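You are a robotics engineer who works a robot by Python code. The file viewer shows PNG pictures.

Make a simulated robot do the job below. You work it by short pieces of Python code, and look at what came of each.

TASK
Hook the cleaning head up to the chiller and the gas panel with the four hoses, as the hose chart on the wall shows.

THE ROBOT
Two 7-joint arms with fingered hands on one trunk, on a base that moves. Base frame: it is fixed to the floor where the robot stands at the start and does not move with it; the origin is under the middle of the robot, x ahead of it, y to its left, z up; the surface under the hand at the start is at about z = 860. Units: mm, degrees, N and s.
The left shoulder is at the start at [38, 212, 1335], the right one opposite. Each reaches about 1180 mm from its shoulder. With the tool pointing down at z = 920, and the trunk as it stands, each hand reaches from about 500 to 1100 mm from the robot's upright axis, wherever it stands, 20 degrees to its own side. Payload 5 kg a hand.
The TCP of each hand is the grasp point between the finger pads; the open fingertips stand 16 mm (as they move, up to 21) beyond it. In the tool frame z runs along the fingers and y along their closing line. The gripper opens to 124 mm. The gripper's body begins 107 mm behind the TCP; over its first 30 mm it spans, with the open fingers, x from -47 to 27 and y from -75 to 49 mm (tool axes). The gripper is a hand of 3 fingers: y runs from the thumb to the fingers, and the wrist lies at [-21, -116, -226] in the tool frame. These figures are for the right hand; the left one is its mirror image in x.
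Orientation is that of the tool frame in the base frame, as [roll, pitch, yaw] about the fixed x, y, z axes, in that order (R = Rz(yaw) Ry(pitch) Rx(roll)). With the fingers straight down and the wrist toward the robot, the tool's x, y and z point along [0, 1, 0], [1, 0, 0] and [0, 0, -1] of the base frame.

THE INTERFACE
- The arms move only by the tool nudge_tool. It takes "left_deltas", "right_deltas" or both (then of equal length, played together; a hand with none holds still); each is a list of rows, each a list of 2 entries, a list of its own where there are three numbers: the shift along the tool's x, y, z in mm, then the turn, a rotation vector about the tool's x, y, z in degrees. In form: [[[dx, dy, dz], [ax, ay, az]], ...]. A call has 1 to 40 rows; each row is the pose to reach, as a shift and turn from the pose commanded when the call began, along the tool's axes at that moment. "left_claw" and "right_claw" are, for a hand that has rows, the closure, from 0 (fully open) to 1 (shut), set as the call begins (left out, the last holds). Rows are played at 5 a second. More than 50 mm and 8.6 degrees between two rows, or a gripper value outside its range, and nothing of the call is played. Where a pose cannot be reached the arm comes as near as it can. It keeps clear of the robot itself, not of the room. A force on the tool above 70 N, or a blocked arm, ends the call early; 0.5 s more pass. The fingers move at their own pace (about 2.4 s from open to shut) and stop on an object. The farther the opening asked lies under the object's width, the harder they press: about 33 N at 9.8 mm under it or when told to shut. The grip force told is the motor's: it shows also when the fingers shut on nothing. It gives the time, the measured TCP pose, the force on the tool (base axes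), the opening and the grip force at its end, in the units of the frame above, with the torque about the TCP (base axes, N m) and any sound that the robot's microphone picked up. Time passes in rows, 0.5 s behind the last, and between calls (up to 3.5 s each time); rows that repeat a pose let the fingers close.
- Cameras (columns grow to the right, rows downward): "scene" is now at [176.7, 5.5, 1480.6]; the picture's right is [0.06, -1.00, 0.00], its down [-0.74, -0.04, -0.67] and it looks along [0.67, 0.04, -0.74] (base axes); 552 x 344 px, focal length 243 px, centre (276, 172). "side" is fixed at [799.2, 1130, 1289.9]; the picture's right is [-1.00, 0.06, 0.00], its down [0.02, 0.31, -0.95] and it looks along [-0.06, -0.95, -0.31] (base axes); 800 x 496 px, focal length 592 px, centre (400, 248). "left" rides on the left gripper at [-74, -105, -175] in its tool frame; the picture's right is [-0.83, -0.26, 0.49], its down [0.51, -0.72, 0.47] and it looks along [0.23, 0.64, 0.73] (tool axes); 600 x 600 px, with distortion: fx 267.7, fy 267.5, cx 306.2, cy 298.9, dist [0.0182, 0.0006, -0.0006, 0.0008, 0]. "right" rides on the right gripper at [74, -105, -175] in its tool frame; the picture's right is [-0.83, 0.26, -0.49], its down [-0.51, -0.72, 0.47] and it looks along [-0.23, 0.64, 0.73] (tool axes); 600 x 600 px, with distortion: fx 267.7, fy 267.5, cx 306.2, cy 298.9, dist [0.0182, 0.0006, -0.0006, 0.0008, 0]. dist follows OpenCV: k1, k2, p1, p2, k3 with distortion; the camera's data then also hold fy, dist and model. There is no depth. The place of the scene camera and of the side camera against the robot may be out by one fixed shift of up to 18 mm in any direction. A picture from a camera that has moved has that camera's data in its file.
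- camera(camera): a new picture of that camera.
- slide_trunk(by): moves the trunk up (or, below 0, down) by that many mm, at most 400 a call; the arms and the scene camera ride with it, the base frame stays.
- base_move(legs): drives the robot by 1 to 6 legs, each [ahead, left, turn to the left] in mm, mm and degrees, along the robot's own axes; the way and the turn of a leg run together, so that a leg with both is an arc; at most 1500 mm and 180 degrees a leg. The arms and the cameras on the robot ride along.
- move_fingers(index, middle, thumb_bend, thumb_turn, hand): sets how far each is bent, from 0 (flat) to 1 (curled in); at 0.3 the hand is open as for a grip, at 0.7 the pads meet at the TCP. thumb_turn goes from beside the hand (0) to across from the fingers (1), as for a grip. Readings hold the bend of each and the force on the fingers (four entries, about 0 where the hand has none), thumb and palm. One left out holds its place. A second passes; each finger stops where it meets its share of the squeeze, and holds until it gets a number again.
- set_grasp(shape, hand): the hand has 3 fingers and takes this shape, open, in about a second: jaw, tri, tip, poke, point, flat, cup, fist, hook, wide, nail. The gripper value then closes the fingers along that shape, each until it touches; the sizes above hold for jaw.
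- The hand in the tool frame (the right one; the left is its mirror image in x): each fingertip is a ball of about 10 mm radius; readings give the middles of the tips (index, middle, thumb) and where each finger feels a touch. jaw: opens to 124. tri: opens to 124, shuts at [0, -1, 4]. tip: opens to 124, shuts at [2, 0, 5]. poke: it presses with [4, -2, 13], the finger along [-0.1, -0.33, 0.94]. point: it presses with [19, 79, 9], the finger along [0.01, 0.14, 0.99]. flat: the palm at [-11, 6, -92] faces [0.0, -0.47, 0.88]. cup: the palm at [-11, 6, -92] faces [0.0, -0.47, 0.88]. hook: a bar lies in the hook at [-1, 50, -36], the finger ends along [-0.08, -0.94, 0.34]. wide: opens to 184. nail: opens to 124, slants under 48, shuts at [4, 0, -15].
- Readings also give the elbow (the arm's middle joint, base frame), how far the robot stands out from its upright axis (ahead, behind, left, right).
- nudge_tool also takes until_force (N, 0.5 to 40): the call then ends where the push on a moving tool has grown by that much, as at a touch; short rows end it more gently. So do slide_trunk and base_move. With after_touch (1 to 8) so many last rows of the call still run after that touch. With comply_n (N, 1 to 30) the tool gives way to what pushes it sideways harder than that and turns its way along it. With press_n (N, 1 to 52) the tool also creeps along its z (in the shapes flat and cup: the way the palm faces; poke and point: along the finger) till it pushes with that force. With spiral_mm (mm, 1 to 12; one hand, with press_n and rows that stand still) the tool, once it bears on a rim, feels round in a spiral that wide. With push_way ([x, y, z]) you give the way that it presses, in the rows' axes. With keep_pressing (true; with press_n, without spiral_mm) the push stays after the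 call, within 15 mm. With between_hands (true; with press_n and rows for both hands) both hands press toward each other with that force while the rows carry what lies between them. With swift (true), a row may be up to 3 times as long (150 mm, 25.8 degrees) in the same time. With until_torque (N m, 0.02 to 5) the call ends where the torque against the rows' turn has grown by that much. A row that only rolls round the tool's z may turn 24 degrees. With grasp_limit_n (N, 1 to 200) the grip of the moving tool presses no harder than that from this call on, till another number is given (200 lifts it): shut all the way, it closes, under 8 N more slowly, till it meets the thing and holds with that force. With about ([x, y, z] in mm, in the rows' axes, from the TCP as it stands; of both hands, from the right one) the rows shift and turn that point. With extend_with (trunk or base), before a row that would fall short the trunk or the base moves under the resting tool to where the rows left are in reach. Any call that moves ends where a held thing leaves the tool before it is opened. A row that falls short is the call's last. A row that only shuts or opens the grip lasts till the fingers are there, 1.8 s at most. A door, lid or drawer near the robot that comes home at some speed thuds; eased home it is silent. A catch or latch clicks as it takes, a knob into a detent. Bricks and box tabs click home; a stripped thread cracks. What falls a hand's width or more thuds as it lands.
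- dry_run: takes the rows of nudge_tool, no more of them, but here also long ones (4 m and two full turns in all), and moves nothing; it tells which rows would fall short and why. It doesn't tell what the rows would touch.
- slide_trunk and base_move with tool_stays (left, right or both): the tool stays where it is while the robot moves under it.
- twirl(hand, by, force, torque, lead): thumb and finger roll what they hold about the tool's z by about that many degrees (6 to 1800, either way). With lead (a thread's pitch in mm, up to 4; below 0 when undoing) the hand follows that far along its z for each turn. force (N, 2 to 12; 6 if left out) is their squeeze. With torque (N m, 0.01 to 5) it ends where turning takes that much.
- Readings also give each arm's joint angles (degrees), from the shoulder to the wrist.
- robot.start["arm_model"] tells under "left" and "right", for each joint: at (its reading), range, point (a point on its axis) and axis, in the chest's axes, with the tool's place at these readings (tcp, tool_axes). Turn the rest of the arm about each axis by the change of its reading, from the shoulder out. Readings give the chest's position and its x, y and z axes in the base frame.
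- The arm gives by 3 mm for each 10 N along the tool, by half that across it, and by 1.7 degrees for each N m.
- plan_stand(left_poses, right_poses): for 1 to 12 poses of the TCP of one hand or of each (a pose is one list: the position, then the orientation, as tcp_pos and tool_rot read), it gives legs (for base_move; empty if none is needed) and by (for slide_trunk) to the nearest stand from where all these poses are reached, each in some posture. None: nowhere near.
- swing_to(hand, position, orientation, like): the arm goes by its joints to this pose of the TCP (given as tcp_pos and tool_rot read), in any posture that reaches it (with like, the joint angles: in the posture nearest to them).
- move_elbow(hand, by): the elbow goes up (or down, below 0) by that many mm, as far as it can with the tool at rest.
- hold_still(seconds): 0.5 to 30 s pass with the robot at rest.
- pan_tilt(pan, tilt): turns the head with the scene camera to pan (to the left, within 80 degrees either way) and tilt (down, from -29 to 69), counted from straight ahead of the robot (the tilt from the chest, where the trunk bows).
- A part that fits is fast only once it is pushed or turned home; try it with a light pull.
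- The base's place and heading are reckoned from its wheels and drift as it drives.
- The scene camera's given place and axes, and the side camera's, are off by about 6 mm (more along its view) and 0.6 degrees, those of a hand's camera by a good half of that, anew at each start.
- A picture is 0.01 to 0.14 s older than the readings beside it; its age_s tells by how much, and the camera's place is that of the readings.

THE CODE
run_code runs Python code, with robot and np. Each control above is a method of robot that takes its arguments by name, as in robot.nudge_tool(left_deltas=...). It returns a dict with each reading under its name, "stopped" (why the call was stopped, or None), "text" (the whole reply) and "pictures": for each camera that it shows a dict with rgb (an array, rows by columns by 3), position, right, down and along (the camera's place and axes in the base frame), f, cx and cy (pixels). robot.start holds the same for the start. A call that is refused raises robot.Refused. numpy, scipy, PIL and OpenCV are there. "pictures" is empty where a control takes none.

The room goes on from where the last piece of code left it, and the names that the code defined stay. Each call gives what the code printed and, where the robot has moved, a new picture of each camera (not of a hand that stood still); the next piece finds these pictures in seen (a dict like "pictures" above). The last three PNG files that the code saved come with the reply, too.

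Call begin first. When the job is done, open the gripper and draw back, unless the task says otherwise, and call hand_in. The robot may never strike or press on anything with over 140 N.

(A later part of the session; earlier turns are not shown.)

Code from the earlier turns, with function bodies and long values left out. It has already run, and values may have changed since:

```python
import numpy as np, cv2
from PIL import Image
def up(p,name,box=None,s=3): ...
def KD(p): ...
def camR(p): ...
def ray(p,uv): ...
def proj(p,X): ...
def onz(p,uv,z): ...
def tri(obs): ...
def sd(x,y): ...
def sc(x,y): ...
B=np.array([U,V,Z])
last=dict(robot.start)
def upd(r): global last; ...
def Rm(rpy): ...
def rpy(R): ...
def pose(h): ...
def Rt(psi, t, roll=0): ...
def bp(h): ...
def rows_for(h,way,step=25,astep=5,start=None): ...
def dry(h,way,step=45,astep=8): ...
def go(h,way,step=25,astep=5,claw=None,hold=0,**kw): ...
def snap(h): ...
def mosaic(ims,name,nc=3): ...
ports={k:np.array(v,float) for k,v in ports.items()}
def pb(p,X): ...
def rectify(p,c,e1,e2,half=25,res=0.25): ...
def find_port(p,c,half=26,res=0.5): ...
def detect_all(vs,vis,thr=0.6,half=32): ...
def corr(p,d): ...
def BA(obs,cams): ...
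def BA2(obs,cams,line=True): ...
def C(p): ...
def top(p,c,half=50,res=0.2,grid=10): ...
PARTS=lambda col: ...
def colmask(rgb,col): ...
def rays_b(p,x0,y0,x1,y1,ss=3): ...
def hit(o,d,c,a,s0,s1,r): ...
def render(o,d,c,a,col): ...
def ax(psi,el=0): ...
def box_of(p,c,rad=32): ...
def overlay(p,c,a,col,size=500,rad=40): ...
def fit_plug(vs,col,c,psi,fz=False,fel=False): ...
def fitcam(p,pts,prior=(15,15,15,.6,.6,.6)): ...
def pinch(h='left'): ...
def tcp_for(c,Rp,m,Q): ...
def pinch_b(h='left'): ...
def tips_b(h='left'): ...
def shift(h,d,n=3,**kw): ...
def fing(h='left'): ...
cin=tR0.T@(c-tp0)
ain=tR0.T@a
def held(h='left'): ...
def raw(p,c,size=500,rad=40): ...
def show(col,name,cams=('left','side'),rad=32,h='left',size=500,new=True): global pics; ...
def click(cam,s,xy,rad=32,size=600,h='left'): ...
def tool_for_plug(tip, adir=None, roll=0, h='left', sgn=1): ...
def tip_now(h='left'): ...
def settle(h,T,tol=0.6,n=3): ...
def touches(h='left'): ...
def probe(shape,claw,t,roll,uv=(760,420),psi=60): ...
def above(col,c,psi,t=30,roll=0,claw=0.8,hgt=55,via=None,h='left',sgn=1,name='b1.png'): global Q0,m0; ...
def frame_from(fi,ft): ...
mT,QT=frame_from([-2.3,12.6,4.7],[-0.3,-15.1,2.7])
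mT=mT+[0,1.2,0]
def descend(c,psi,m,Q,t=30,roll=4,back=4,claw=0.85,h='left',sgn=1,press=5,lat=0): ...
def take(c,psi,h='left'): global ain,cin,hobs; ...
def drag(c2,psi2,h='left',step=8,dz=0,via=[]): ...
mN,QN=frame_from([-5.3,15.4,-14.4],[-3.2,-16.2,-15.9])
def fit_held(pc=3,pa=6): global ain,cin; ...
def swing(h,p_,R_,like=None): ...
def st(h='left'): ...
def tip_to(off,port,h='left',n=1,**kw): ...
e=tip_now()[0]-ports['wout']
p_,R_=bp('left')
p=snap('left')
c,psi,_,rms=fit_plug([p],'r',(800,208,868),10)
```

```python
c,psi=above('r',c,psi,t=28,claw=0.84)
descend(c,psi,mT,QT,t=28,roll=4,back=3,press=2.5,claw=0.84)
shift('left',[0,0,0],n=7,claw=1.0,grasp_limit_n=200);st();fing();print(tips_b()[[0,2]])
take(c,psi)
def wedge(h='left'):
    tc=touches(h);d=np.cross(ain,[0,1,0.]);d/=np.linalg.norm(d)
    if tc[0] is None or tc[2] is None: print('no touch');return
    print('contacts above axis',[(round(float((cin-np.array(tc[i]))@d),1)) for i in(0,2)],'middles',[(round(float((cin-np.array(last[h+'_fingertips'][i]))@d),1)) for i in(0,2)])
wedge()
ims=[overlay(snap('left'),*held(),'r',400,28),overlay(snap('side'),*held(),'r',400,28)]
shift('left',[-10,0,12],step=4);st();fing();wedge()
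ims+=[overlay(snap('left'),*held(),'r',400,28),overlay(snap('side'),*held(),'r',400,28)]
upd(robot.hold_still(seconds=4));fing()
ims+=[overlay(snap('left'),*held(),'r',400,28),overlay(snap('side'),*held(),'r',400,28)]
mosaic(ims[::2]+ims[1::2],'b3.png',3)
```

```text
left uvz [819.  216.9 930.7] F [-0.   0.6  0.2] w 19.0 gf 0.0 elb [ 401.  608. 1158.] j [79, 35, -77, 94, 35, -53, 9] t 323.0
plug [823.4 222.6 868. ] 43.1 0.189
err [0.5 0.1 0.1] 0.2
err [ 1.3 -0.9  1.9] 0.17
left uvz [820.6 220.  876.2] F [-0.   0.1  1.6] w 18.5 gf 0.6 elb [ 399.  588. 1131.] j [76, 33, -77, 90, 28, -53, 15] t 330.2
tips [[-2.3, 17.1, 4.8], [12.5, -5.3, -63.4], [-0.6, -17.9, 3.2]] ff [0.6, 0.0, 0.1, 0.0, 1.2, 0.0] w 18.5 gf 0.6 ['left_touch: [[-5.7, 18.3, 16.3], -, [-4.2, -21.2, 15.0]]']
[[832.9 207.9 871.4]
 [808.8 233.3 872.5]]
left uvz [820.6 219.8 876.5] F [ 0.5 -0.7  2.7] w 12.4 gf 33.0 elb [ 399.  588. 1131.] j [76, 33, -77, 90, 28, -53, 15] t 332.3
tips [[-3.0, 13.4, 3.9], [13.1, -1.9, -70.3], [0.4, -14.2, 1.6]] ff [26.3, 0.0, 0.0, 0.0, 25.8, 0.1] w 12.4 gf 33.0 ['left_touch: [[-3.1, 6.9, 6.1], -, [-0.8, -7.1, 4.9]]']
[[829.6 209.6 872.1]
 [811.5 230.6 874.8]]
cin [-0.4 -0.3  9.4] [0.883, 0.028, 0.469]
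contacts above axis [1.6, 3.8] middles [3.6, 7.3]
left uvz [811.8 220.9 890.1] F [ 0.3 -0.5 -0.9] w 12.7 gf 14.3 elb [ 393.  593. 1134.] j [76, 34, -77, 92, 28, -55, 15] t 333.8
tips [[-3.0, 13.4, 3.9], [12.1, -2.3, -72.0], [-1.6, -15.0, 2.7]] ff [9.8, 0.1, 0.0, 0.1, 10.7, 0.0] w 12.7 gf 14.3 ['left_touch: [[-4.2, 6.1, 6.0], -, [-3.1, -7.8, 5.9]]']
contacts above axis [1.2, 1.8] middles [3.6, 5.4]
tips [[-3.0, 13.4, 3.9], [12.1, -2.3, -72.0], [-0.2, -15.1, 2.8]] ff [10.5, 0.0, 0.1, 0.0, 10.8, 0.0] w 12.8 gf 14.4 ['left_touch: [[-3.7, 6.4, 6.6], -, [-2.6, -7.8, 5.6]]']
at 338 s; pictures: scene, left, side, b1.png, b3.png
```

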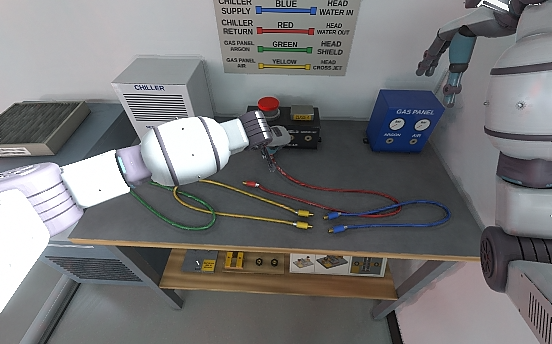

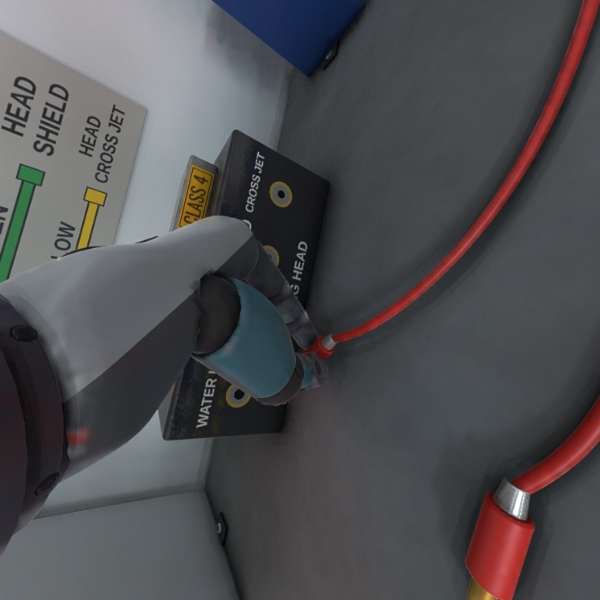

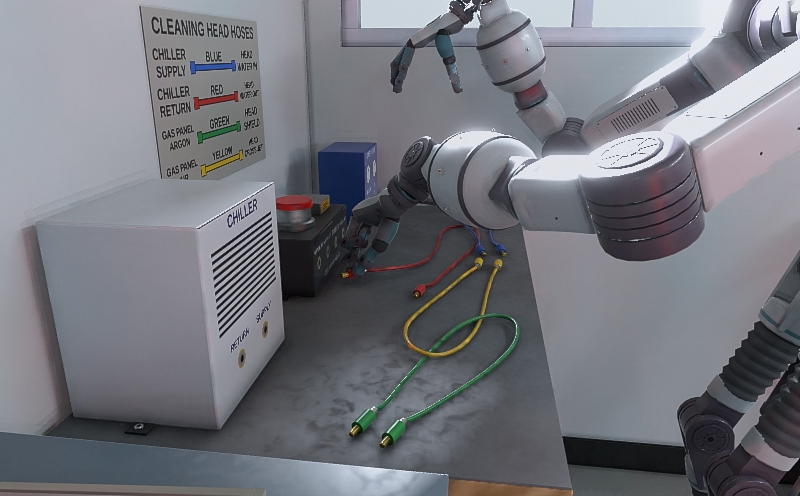

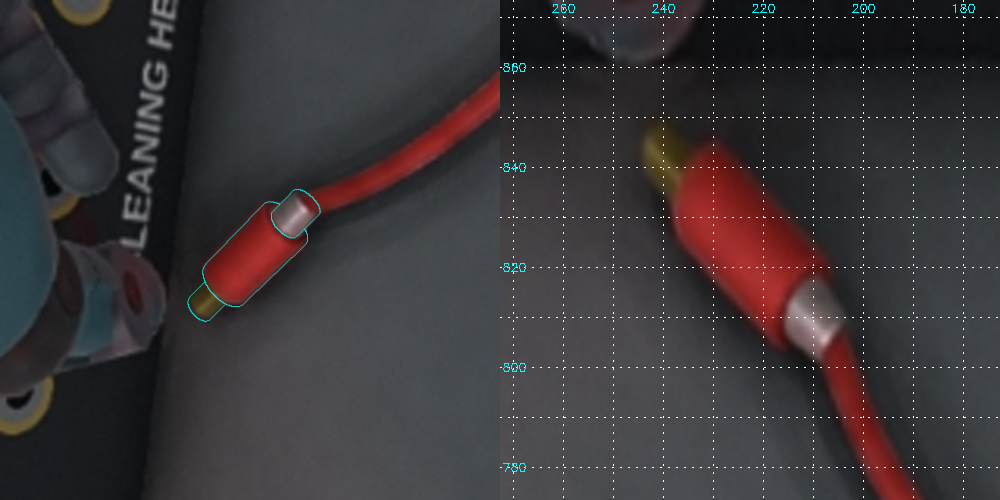

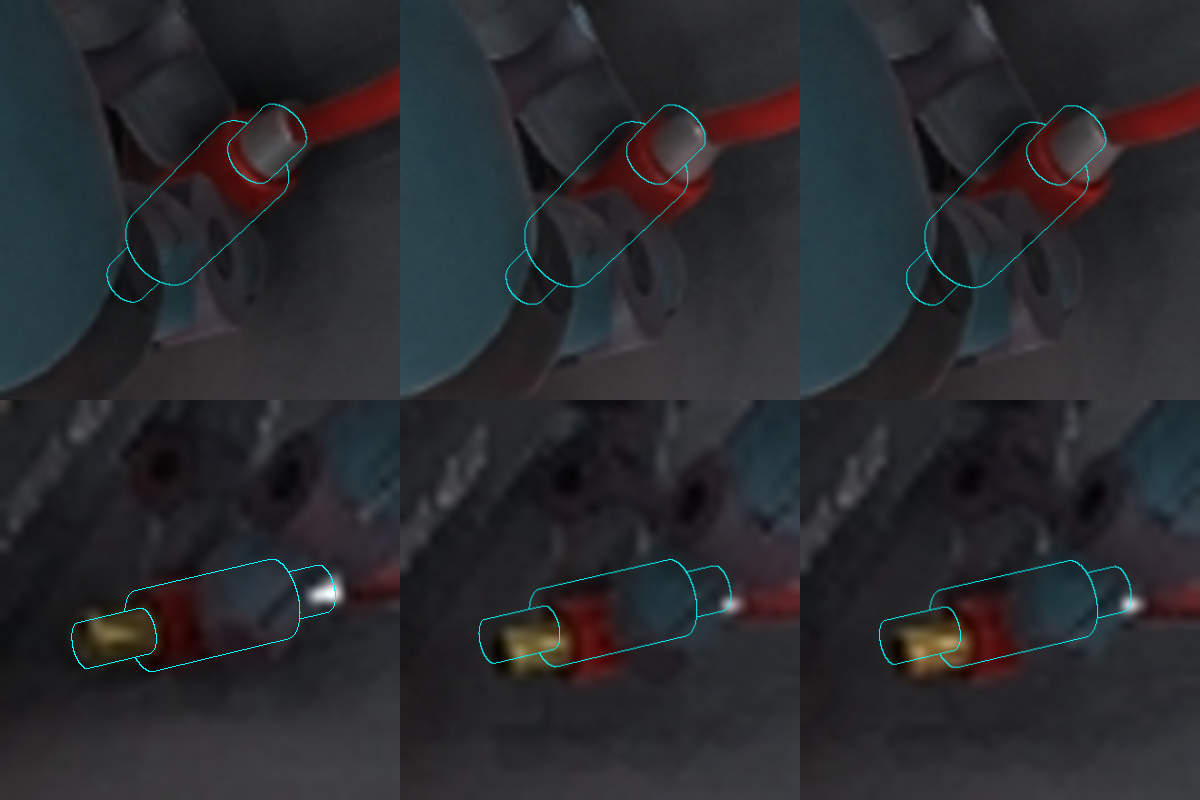

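```python
shift('left',[0,0,-11],step=4,n=1);fing()
cin=cin+np.array([-1,-1.5,1.5])
drag((740,235),35,step=8);drag((775,225),20,step=8)
c=held()[0];psi=25
shift('left',[0,0,0],claw=0.8,n=4);shift('left',[-15,10,75],n=0,step=20)
upd(robot.set_grasp(shape='tri',hand='left'));shift('left',[0,0,0],claw=0.82,n=9);fing()
p=snap('left');c,psi,_,rms=fit_plug([p],'r',(c[0],c[1],868),psi);print(c,psi,rms)
mosaic([overlay(p,c,ax(psi),'r',500,60),top(p,c,50)[:500,:500]],'b1.png',2)
```

```text
tips [[-3.0, 13.4, 3.9], [12.1, -2.3, -72.0], [-0.2, -15.1, 2.8]] ff [10.4, 0.0, 0.0, 0.0, 10.8, 0.0] w 12.8 gf 14.5 ['left_touch: [[-4.5, 6.2, 5.9], -, [-2.4, -8.3, 5.7]]']
left uvz [737.4 230.3 878.8] F [-1.8 -0.2  4.5] w 11.9 gf 33.1 elb [ 359.  647. 1132.] j [73, 41, -78, 104, 28, -52, 13] t 341.4
tips [[-4.1, 13.0, 3.8], [11.6, -2.7, -71.3], [1.3, -13.5, 2.2]] ff [22.4, 0.0, 0.0, 0.0, 21.7, 0.0] w 11.9 gf 33.1 ['left_touch: [[-3.7, 7.0, 5.8], -, [-3.0, -6.3, 3.8]]']
left uvz [770.3 219.1 883.5] F [-1.   0.  12.9] w 5.3 gf 5.1 elb [ 376.  648. 1165.] j [80, 41, -83, 97, 46, -38, -9] t 343.0
tips [[-3.7, 9.3, 4.3], [11.1, -3.9, -60.0], [3.9, -7.3, 2.0]] ff [2.0, 0.0, 0.1, 0.0, 13.5, 0.1] w 5.3 gf 5.1 ['left_touch: [[-4.5, 1.8, 6.4], -, [-0.8, -5.8, 9.8]]']
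tips [[-13.2, 20.3, 5.0], [11.6, 20.9, 5.0], [0.3, -21.3, 2.8]] ff [0.0, 0.0, 0.0, 0.0, 0.0, 0.0] w 23.1 gf 0.0 []
[774.6 235.4 868. ] 51.52346530746537 0.14435064097902997
at 352 s; pictures: scene, left, side, b1.png
```

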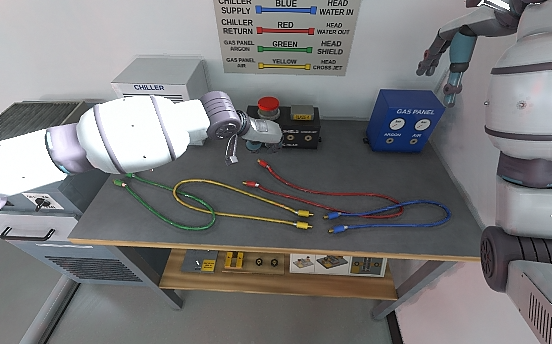

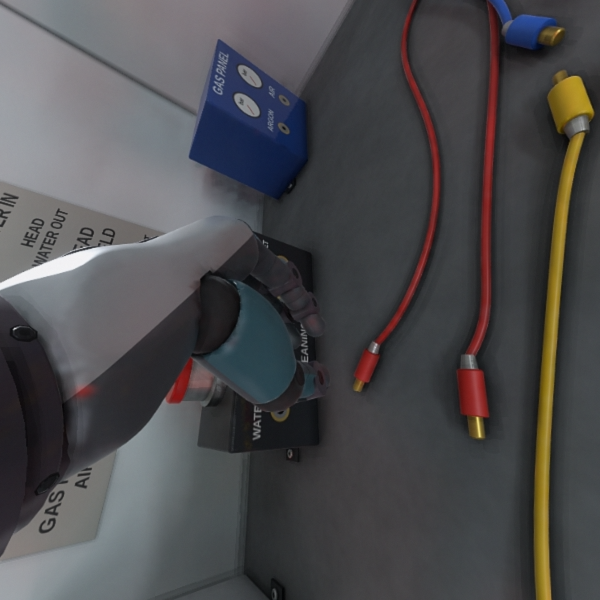

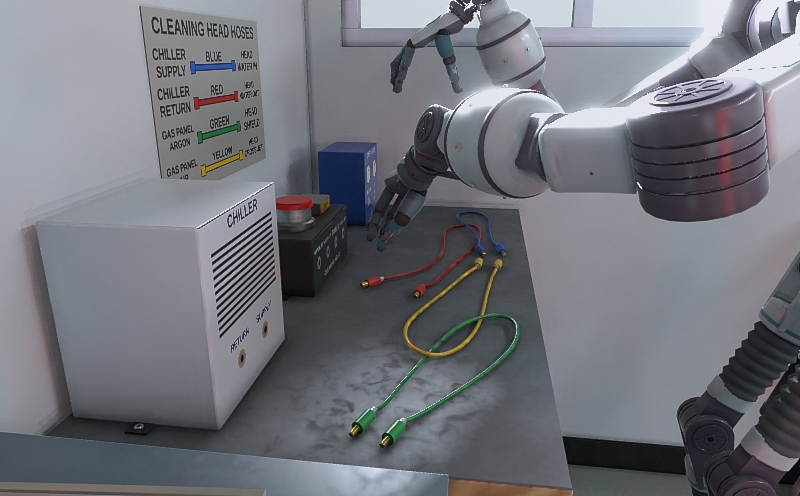

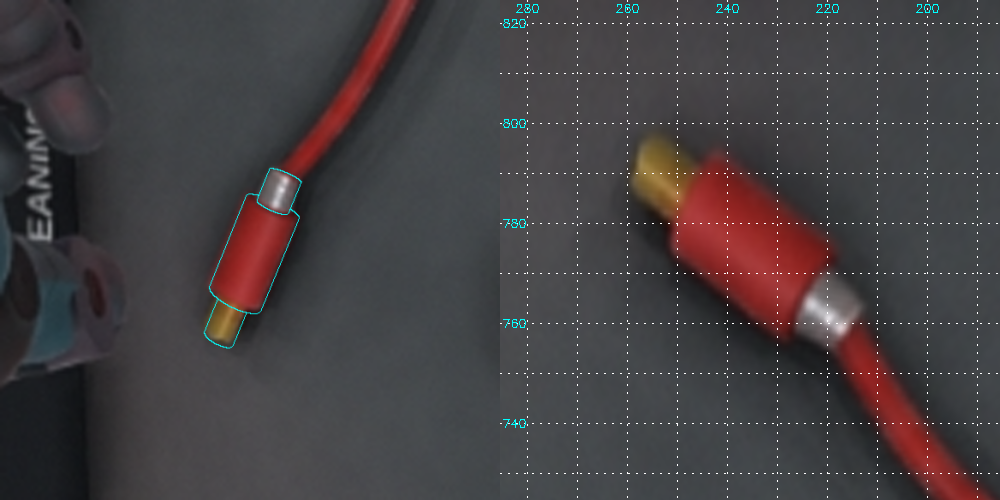

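```python
mR,QR=frame_from([-0.6,14.0,4.6],[0.5,-15.0,3.0]);mR=mR+[0,1.2,0]
QR=frame_from([0,14.0,4.6],[0,-15.0,3.0])[1]
c,psi=above('r',c,psi,t=8,claw=0.84)
descend(c,psi,mR,QR,t=8,roll=0,back=1,press=2.5,claw=0.84)
shift('left',[0,0,0],n=7,claw=1.0,grasp_limit_n=16);st();fing();print(tips_b())
take(c,psi);wedge()
def two(col): return [overlay(snap('left'),*held(),col,400,30),overlay(snap('side'),*held(),col,400,30)]
ims=two('r')
shift('left',[0,0,12],step=4,n=1);st();fing();wedge();ims+=two('r')
if not last['stopped']:
    shift('left',[0,0,34],step=8,n=1);st();fing();wedge();ims+=two('r')
    upd(robot.hold_still(seconds=4));fing();ims+=two('r')
mosaic(ims[::2]+ims[1::2],'b3.png',len(ims)//2)
```

```text
left uvz [776.6 238.2 927.9] F [-0.9 -1.  -0.3] w 20.2 gf 0.1 elb [ 376.  633. 1141.] j [75, 38, -71, 99, 35, -62, 41] t 354.6
plug [772.9 235.5 868. ] 51.7 0.16
err [-0.5  0.4 -0.6] 0.26
err [ 0.8 -0.1  1. ] 0.2
left uvz [771.5 235.1 879.7] F [0.4 1.  3.2] w 19.2 gf 0.1 elb [ 375.  638. 1144.] j [76, 40, -76, 94, 46, -49, 20] t 363.2
tips [[-12.2, 19.2, 4.8], [11.9, 18.5, 5.0], [0.5, -20.6, 3.5]] ff [0.0, 0.0, 0.1, 0.0, 2.8, 0.0] w 19.2 gf 0.1 ['left_touch: [-, -, [-5.0, -25.0, 17.3]]']
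[[779.6 214.  874.3]
 [756.3 248.7 875.1]]
left uvz [772.6 236.2 878.1] F [0.8 1.2 1.3] w 10.6 gf 16.3 elb [ 372.  639. 1144.] j [75, 40, -76, 94, 46, -49, 20] t 365.6
tips [[-13.2, 15.0, 4.9], [11.8, 13.2, 4.8], [0.8, -14.0, 3.0]] ff [5.9, 6.0, 0.1, 0.0, 12.2, 0.1] w 10.6 gf 16.3 ['left_touch: [[-12.6, 8.4, 7.2], [10.6, 7.0, 7.0], [0.6, -7.5, 6.5]]']
[[776.9 216.9 872.3]
 [790.8 237.5 875.9]
 [762.6 245.8 874.4]]
cin [-1.8  0.  10. ] [0.99, -0.007, 0.144]
contacts above axis [1.2, 3.8] middles [3.4, 7.3]
STOPPED stopped in row 4 (left hand): the held thing left the tool; the commanded pose is now the measured one
left uvz [773.8 235.8 890.1] F [-0.6  0.3  0. ] w 0.0 gf 3.2 elb [ 372.  638. 1148.] j [76, 40, -75, 95, 46, -50, 20] t 367.0
tips [[-12.2, 9.9, 5.0], [12.5, 5.7, 5.4], [-0.2, -10.2, 4.3]] ff [0.0, 0.1, 0.1, 0.0, 0.0, 0.0] w 0.0 gf 3.2 []
no touch
left uvz [772.8 234.6 923.2] F [-0.1 -0.5  0.5] w 0.0 gf 16.1 elb [ 377.  643. 1162.] j [78, 40, -74, 97, 48, -53, 19] t 368.7
tips [[-12.1, 4.4, 3.8], [12.3, 4.0, 3.9], [0.1, -4.9, 1.7]] ff [0.0, 0.0, 0.0, 0.1, 0.1, 0.0] w 0.0 gf 16.1 []
no touch
tips [[-12.1, 4.4, 3.8], [12.3, 4.0, 3.9], [0.1, -4.9, 1.7]] ff [0.1, 0.0, 0.1, 0.0, 0.0, 0.1] w 0.0 gf 16.2 []
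at 373 s; pictures: scene, left, side, b1.png, b3.png
```

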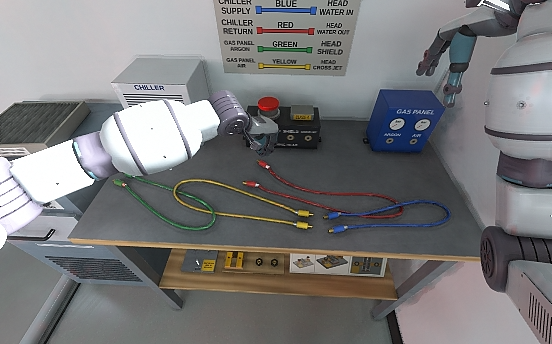

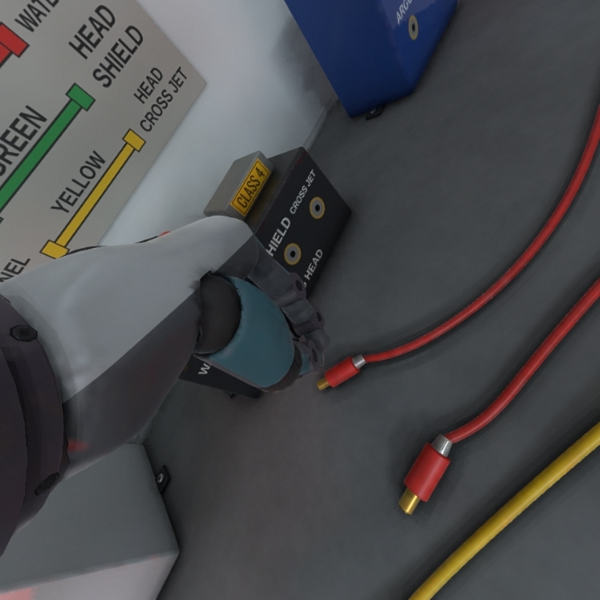

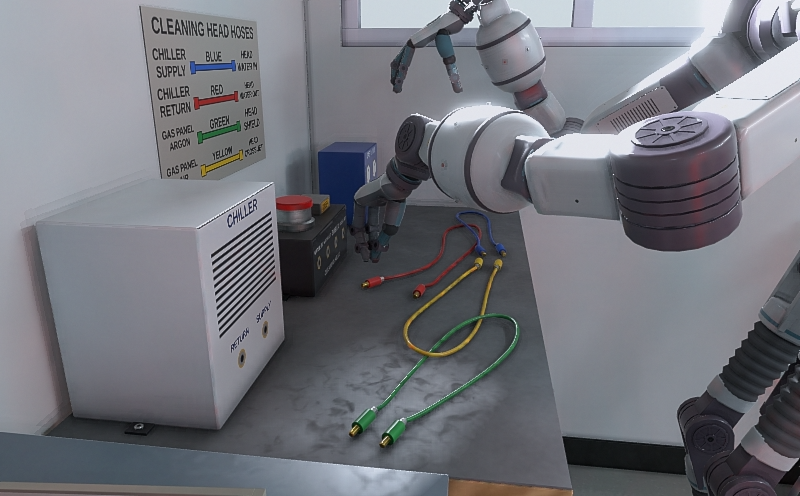

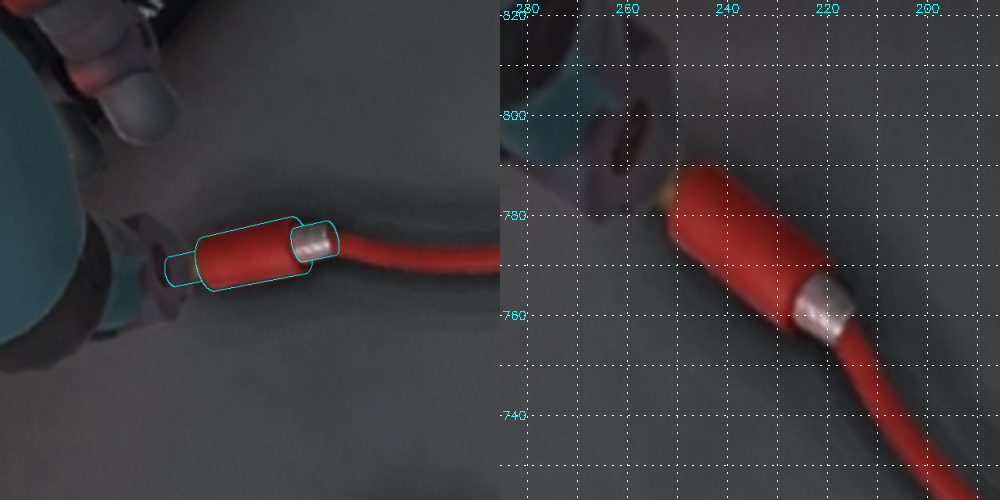

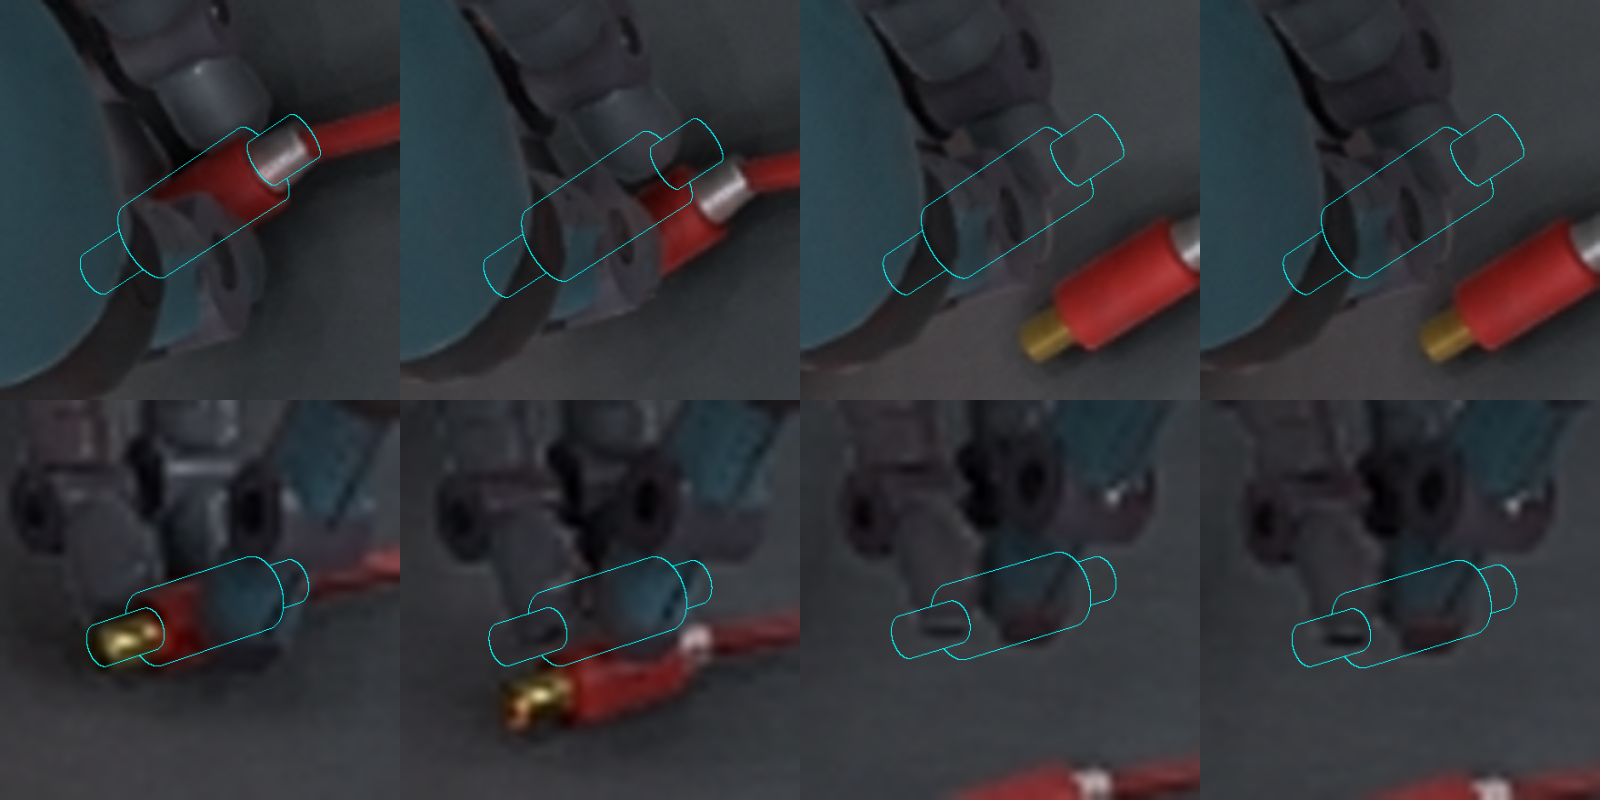

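```python
go('left',[((720,230,1010),Rt(50,10))],claw=0.8,hold=2)
upd(robot.set_grasp(shape='nail',hand='left'));shift('left',[0,0,0],claw=0.82,n=8)
p=snap('left')
def topmap(p,c,half=150,res=0.3,grid=20):
    im=rectify(C(p),c,[0,-1,0],[-1,0,0],half,res).copy();n=im.shape[0]
    for k in range(int(np.ceil((c[1]-half)/grid)),int((c[1]+half)//grid)+1):
        x=min(n-1,int(round((c[1]-k*grid+half)/res)));im[::6,x]=255
        if k%2==0: cv2.putText(im,str(k*grid),(x-14,12),0,0.45,(0,255,255),1)
    for k in range(int(np.ceil((c[0]-half)/grid)),int((c[0]+half)//grid)+1):
        y=min(n-1,int(round((c[0]-k*grid+half)/res)));im[y,::6]=255
        if k%2==0: cv2.putText(im,str(k*grid),(2,y+4),0,0.45,(0,255,255),1)
    return im
Image.fromarray(topmap(p,(700,150,863.5),170,0.34)).save('b1.png')
c,psi,_,rms=fit_plug([p],'r',(c[0],c[1],868),psi);print(c,psi,rms)
```

```text
[771.8 239.2 868. ] 53.53006782382954 0.1594298193800812
at 379 s; pictures: scene, left, side, b1.png
```

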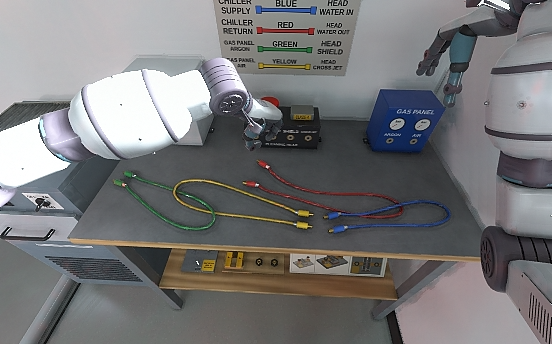

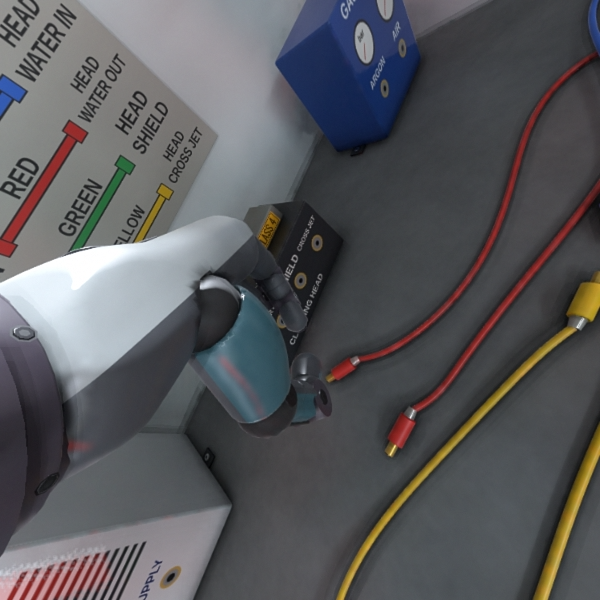

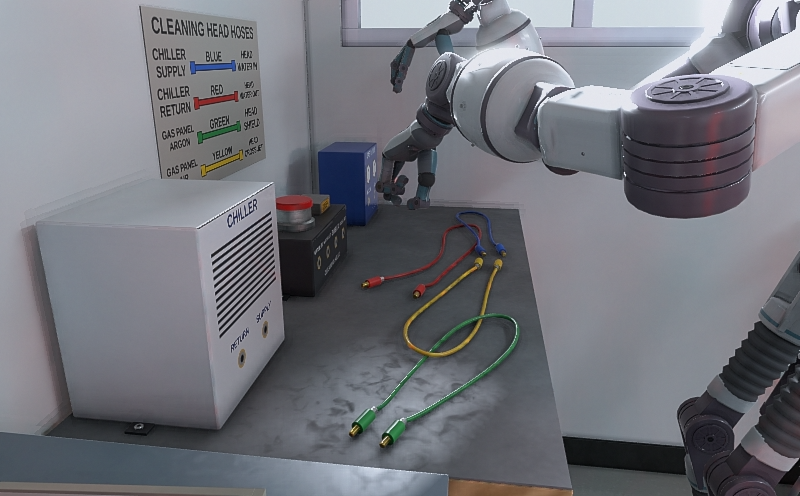

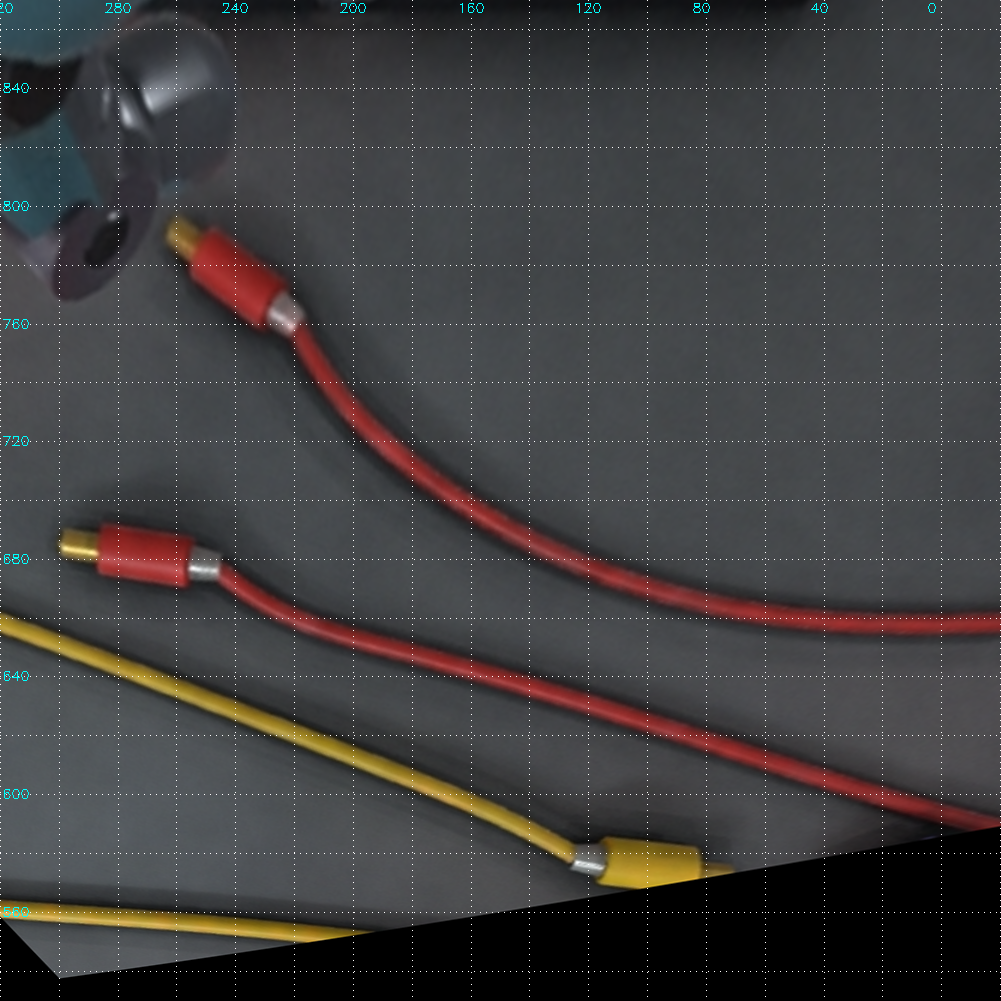

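```python
c,psi=above('r',c,psi,t=28,claw=0.82)
descend(c,psi,mN,QN,t=28,roll=2,back=3,press=2.5,claw=0.82)
shift('left',[0,0,0],n=7,claw=1.0,grasp_limit_n=13);st();fing()
take(c,psi);cin[1]=-1.5;wedge()
shift('left',[0,0,13],step=4,n=0);fing()
drag((647,183),76.5,step=12);print(held())
hobs=[];show('r','b2.png',size=600)
```

```text
left uvz [777.7 250.7 912.2] F [-0.6 -0.7  0.1] w 23.6 gf 0.0 elb [ 383.  628. 1152.] j [78, 38, -80, 101, 24, -63, 29] t 380.7
plug [771.  238.2 868. ] 53.3 0.202
err [-0.7 -0.8 -2.2] 0.52
err [ 0.  -0.  -0.1] 0.17
left uvz [777.  243.9 860.4] F [-0.2 -0.4  3.5] w 22.3 gf 0.1 elb [ 385.  609. 1130.] j [75, 36, -81, 97, 20, -62, 31] t 389.5
tips [[-5.0, 21.0, -13.5], [11.7, -3.8, -56.5], [-2.9, -22.1, -16.4]] ff [2.1, 0.0, 0.1, 0.1, 1.5, 0.0] w 22.3 gf 0.1 ['left_touch: [[-10.3, 16.9, -4.0], -, [-10.2, -15.5, -5.7]]']
[[787.8 223.3 870.8]
 [752.7 248.4 872.7]]
left uvz [776.4 242.4 860.9] F [1.1 0.  3.5] w 9.0 gf 13.5 elb [ 385.  610. 1127.] j [75, 36, -81, 97, 20, -62, 31] t 391.3
tips [[-5.4, 14.6, -14.0], [12.3, -4.2, -68.1], [-3.1, -16.6, -16.4]] ff [14.4, 0.0, 0.1, 0.0, 11.1, 0.0] w 9.0 gf 13.5 ['left_touch: [[-4.7, 6.3, -7.9], -, [-1.7, -9.2, -10.3]]']
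cin [-2.5 -1.8 -9.4] [0.883, 0.033, 0.469]
contacts above axis [-2.4, 1.1] middles [2.7, 5.9]
tips [[-6.3, 13.9, -14.1], [11.6, -2.3, -70.8], [-2.7, -17.6, -16.1]] ff [5.4, 0.0, 0.0, 0.0, 5.4, 0.1] w 8.2 gf 6.0 ['left_touch: [[-4.5, 5.5, -11.0], -, [-4.0, -9.5, -12.2]]']
left uvz [648.4 189.6 871.5] F [0.8 0.5 0.1] w 8.2 gf 6.0 elb [ 384.  552. 1078.] j [70, 28, -80, 109, 10, -97, 54] t 395.6
tips [[-6.1, 12.8, -13.9], [11.6, -2.3, -70.8], [-2.7, -17.6, -16.1]] ff [4.8, 0.1, 0.0, 0.0, 5.1, 0.0] w 8.2 gf 6.0 ['left_touch: [[-5.3, 6.3, -10.6], -, [-3.9, -8.9, -13.6]]']
(array([645.4, 183.5, 878.6]), array([ 0.2,  1. , -0. ]))
{'left': (248, 291, 356, 399), 'side': (418, 246, 464, 292)}
at 396 s; pictures: scene, left, side, b1.png, b2.png
```

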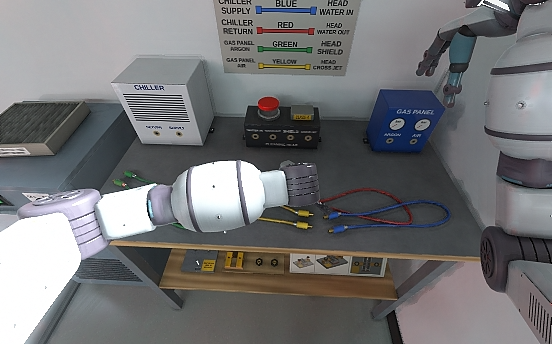

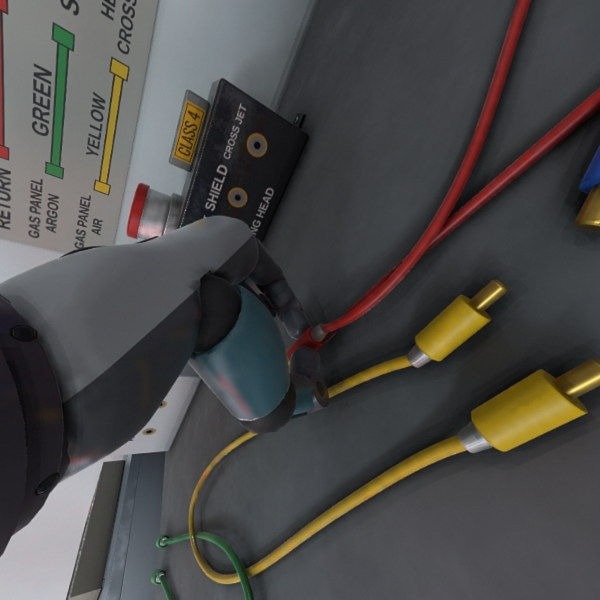

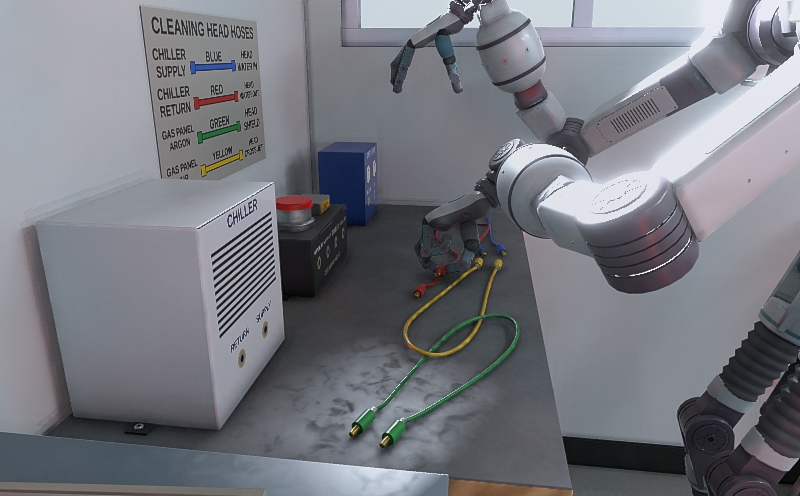

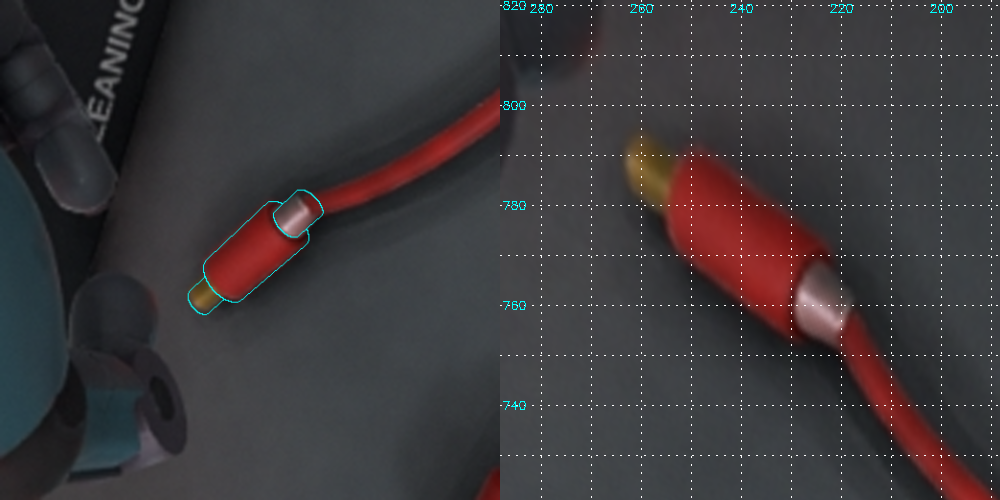

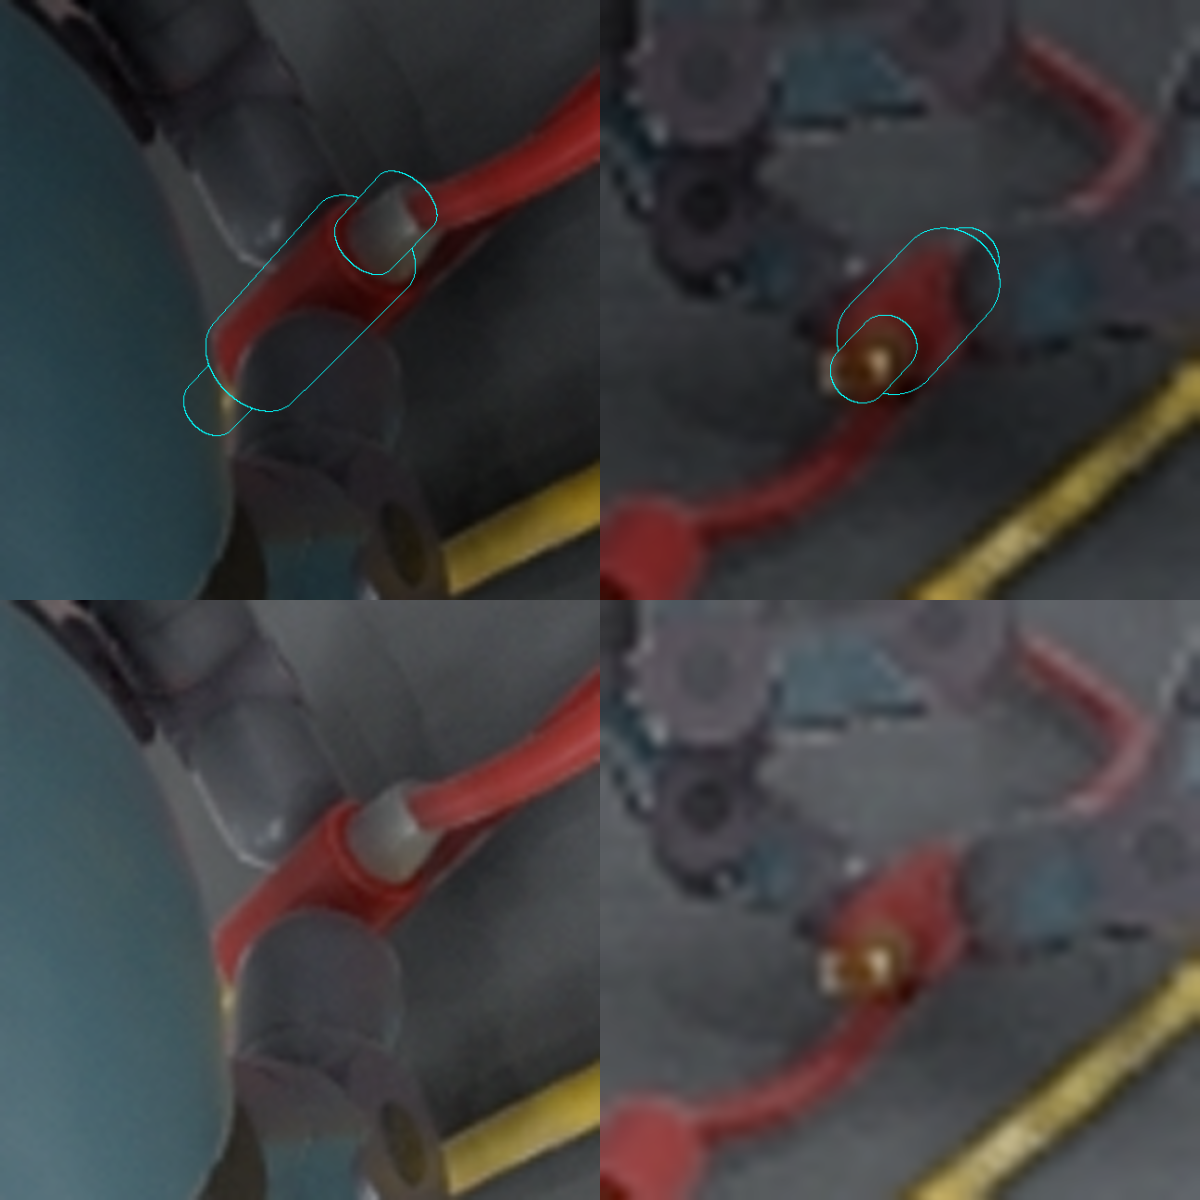

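```python
def crop_uv(cam,xy,rad=32,size=600,h='left'):
    cc,aa=held(h);p=C(pics[cam]);bx=box_of(p,cc,rad)
    return p,np.array([bx[0]+(xy[0]%size+.5)*(bx[2]-bx[0])/size-.5,bx[1]+(xy[1]%size+.5)*(bx[3]-bx[1])/size-.5])
for cam,xy in [('side',(880,428)),('side',(840,472)),('left',(470,240))]:
    print(B@onz(*crop_uv(cam,xy),863.5))
click('side',28.5,(856,372));click('left',-25,(413,211));click('left',-15,(375,251));fit_held(2,5);print(held())
cc,aa=held();lat=(647+(cc[1]-183)*0.24)-cc[0];print('lat',lat)
shift('left',[lat,0,0],n=1)
shift('left',[0,0,-8],n=0,step=1,until_force=2);st();fing();print(held()[0],tips_b()[[0,2]])
ims=two('r')
shift('left',[0,0,0],n=4,claw=0.875);fing();ims+=two('r')
zm=tips_b()[[0,2],2].mean();print(zm)
shift('left',[0,0,873.8-zm],n=1,step=2,until_force=4);st();fing();print(tips_b()[[0,2]]);ims+=two('r')
shift('left',[0,0,0],n=6,claw=1.0,grasp_limit_n=14);st();fing();print(tips_b()[[0,2]]);ims+=two('r')
mosaic(ims[::2]+ims[1::2],'b3.png',len(ims)//2)
```

```text
[650.  194.3 863.5]
[654.3 213.  863.5]
[641.5 164.8 863.5]
change [-0.9 -0.9 -0.1  0.4 -3.1] res [ 0.   0.2  0.4 -0.  -0.4 -0. ] cin [-3.4 -2.4 -9.5] ain [0.876, 0.087, 0.474]
(array([644.3, 182.8, 878.3]), array([ 0.3,  1. , -0. ]))
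lat 2.6196558929632374
STOPPED stopped in row 8 (left hand): the force on the tool changed by as much as was asked; the commanded pose now lies on the row's line, as far along as the tool got
left uvz [652.3 189.3 867.2] F [0.4 0.9 0.8] w 8.5 gf 7.5 elb [ 383.  556. 1078.] j [69, 28, -80, 108, 10, -96, 53] t 398.1
tips [[-6.1, 12.8, -13.9], [11.6, -2.3, -70.8], [-2.7, -17.6, -16.1]] ff [5.8, 0.1, 0.0, 0.0, 6.1, 0.0] w 8.5 gf 7.5 ['left_touch: [[-4.4, 6.6, -11.2], -, [-3.9, -8.9, -11.8]]']
[648.2 182.5 874. ] [[662.1 175.2 877.1]
 [632.6 183.2 879.6]]
tips [[-5.1, 18.0, -13.5], [11.8, -3.8, -56.8], [-3.1, -19.2, -16.0]] ff [0.1, 0.0, 0.0, 0.0, 0.0, 0.0] w 15.4 gf 0.2 []
878.1218632903272
left uvz [652.4 189.9 862.9] F [-0.9 -0.2  0.8] w 15.4 gf 0.0 elb [ 383.  550. 1077.] j [69, 28, -80, 108, 10, -96, 53] t 400.9
tips [[-5.1, 18.0, -13.5], [11.8, -3.8, -56.8], [-3.1, -19.2, -16.0]] ff [0.1, 0.1, 0.0, 0.0, 0.0, 0.0] w 15.4 gf 0.0 []
[[667.6 175.9 873.1]
 [631.2 183.8 874.9]]
left uvz [652.5 190.  862.9] F [ 0.2 -0.2 -0.2] w 1.5 gf 6.0 elb [ 383.  550. 1077.] j [69, 28, -80, 108, 10, -96, 53] t 403.1
tips [[-5.8, 9.3, -13.7], [12.9, -2.6, -71.2], [-3.5, -14.6, -16.0]] ff [0.0, 0.0, 0.0, 0.0, 0.6, 0.1] w 1.5 gf 6.0 ['left_touch: [-, -, [1.9, -6.3, -6.6]]']
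[[659.  176.9 872.7]
 [635.7 182.6 874.9]]
at 403 s; pictures: scene, left, side, b3.png
```

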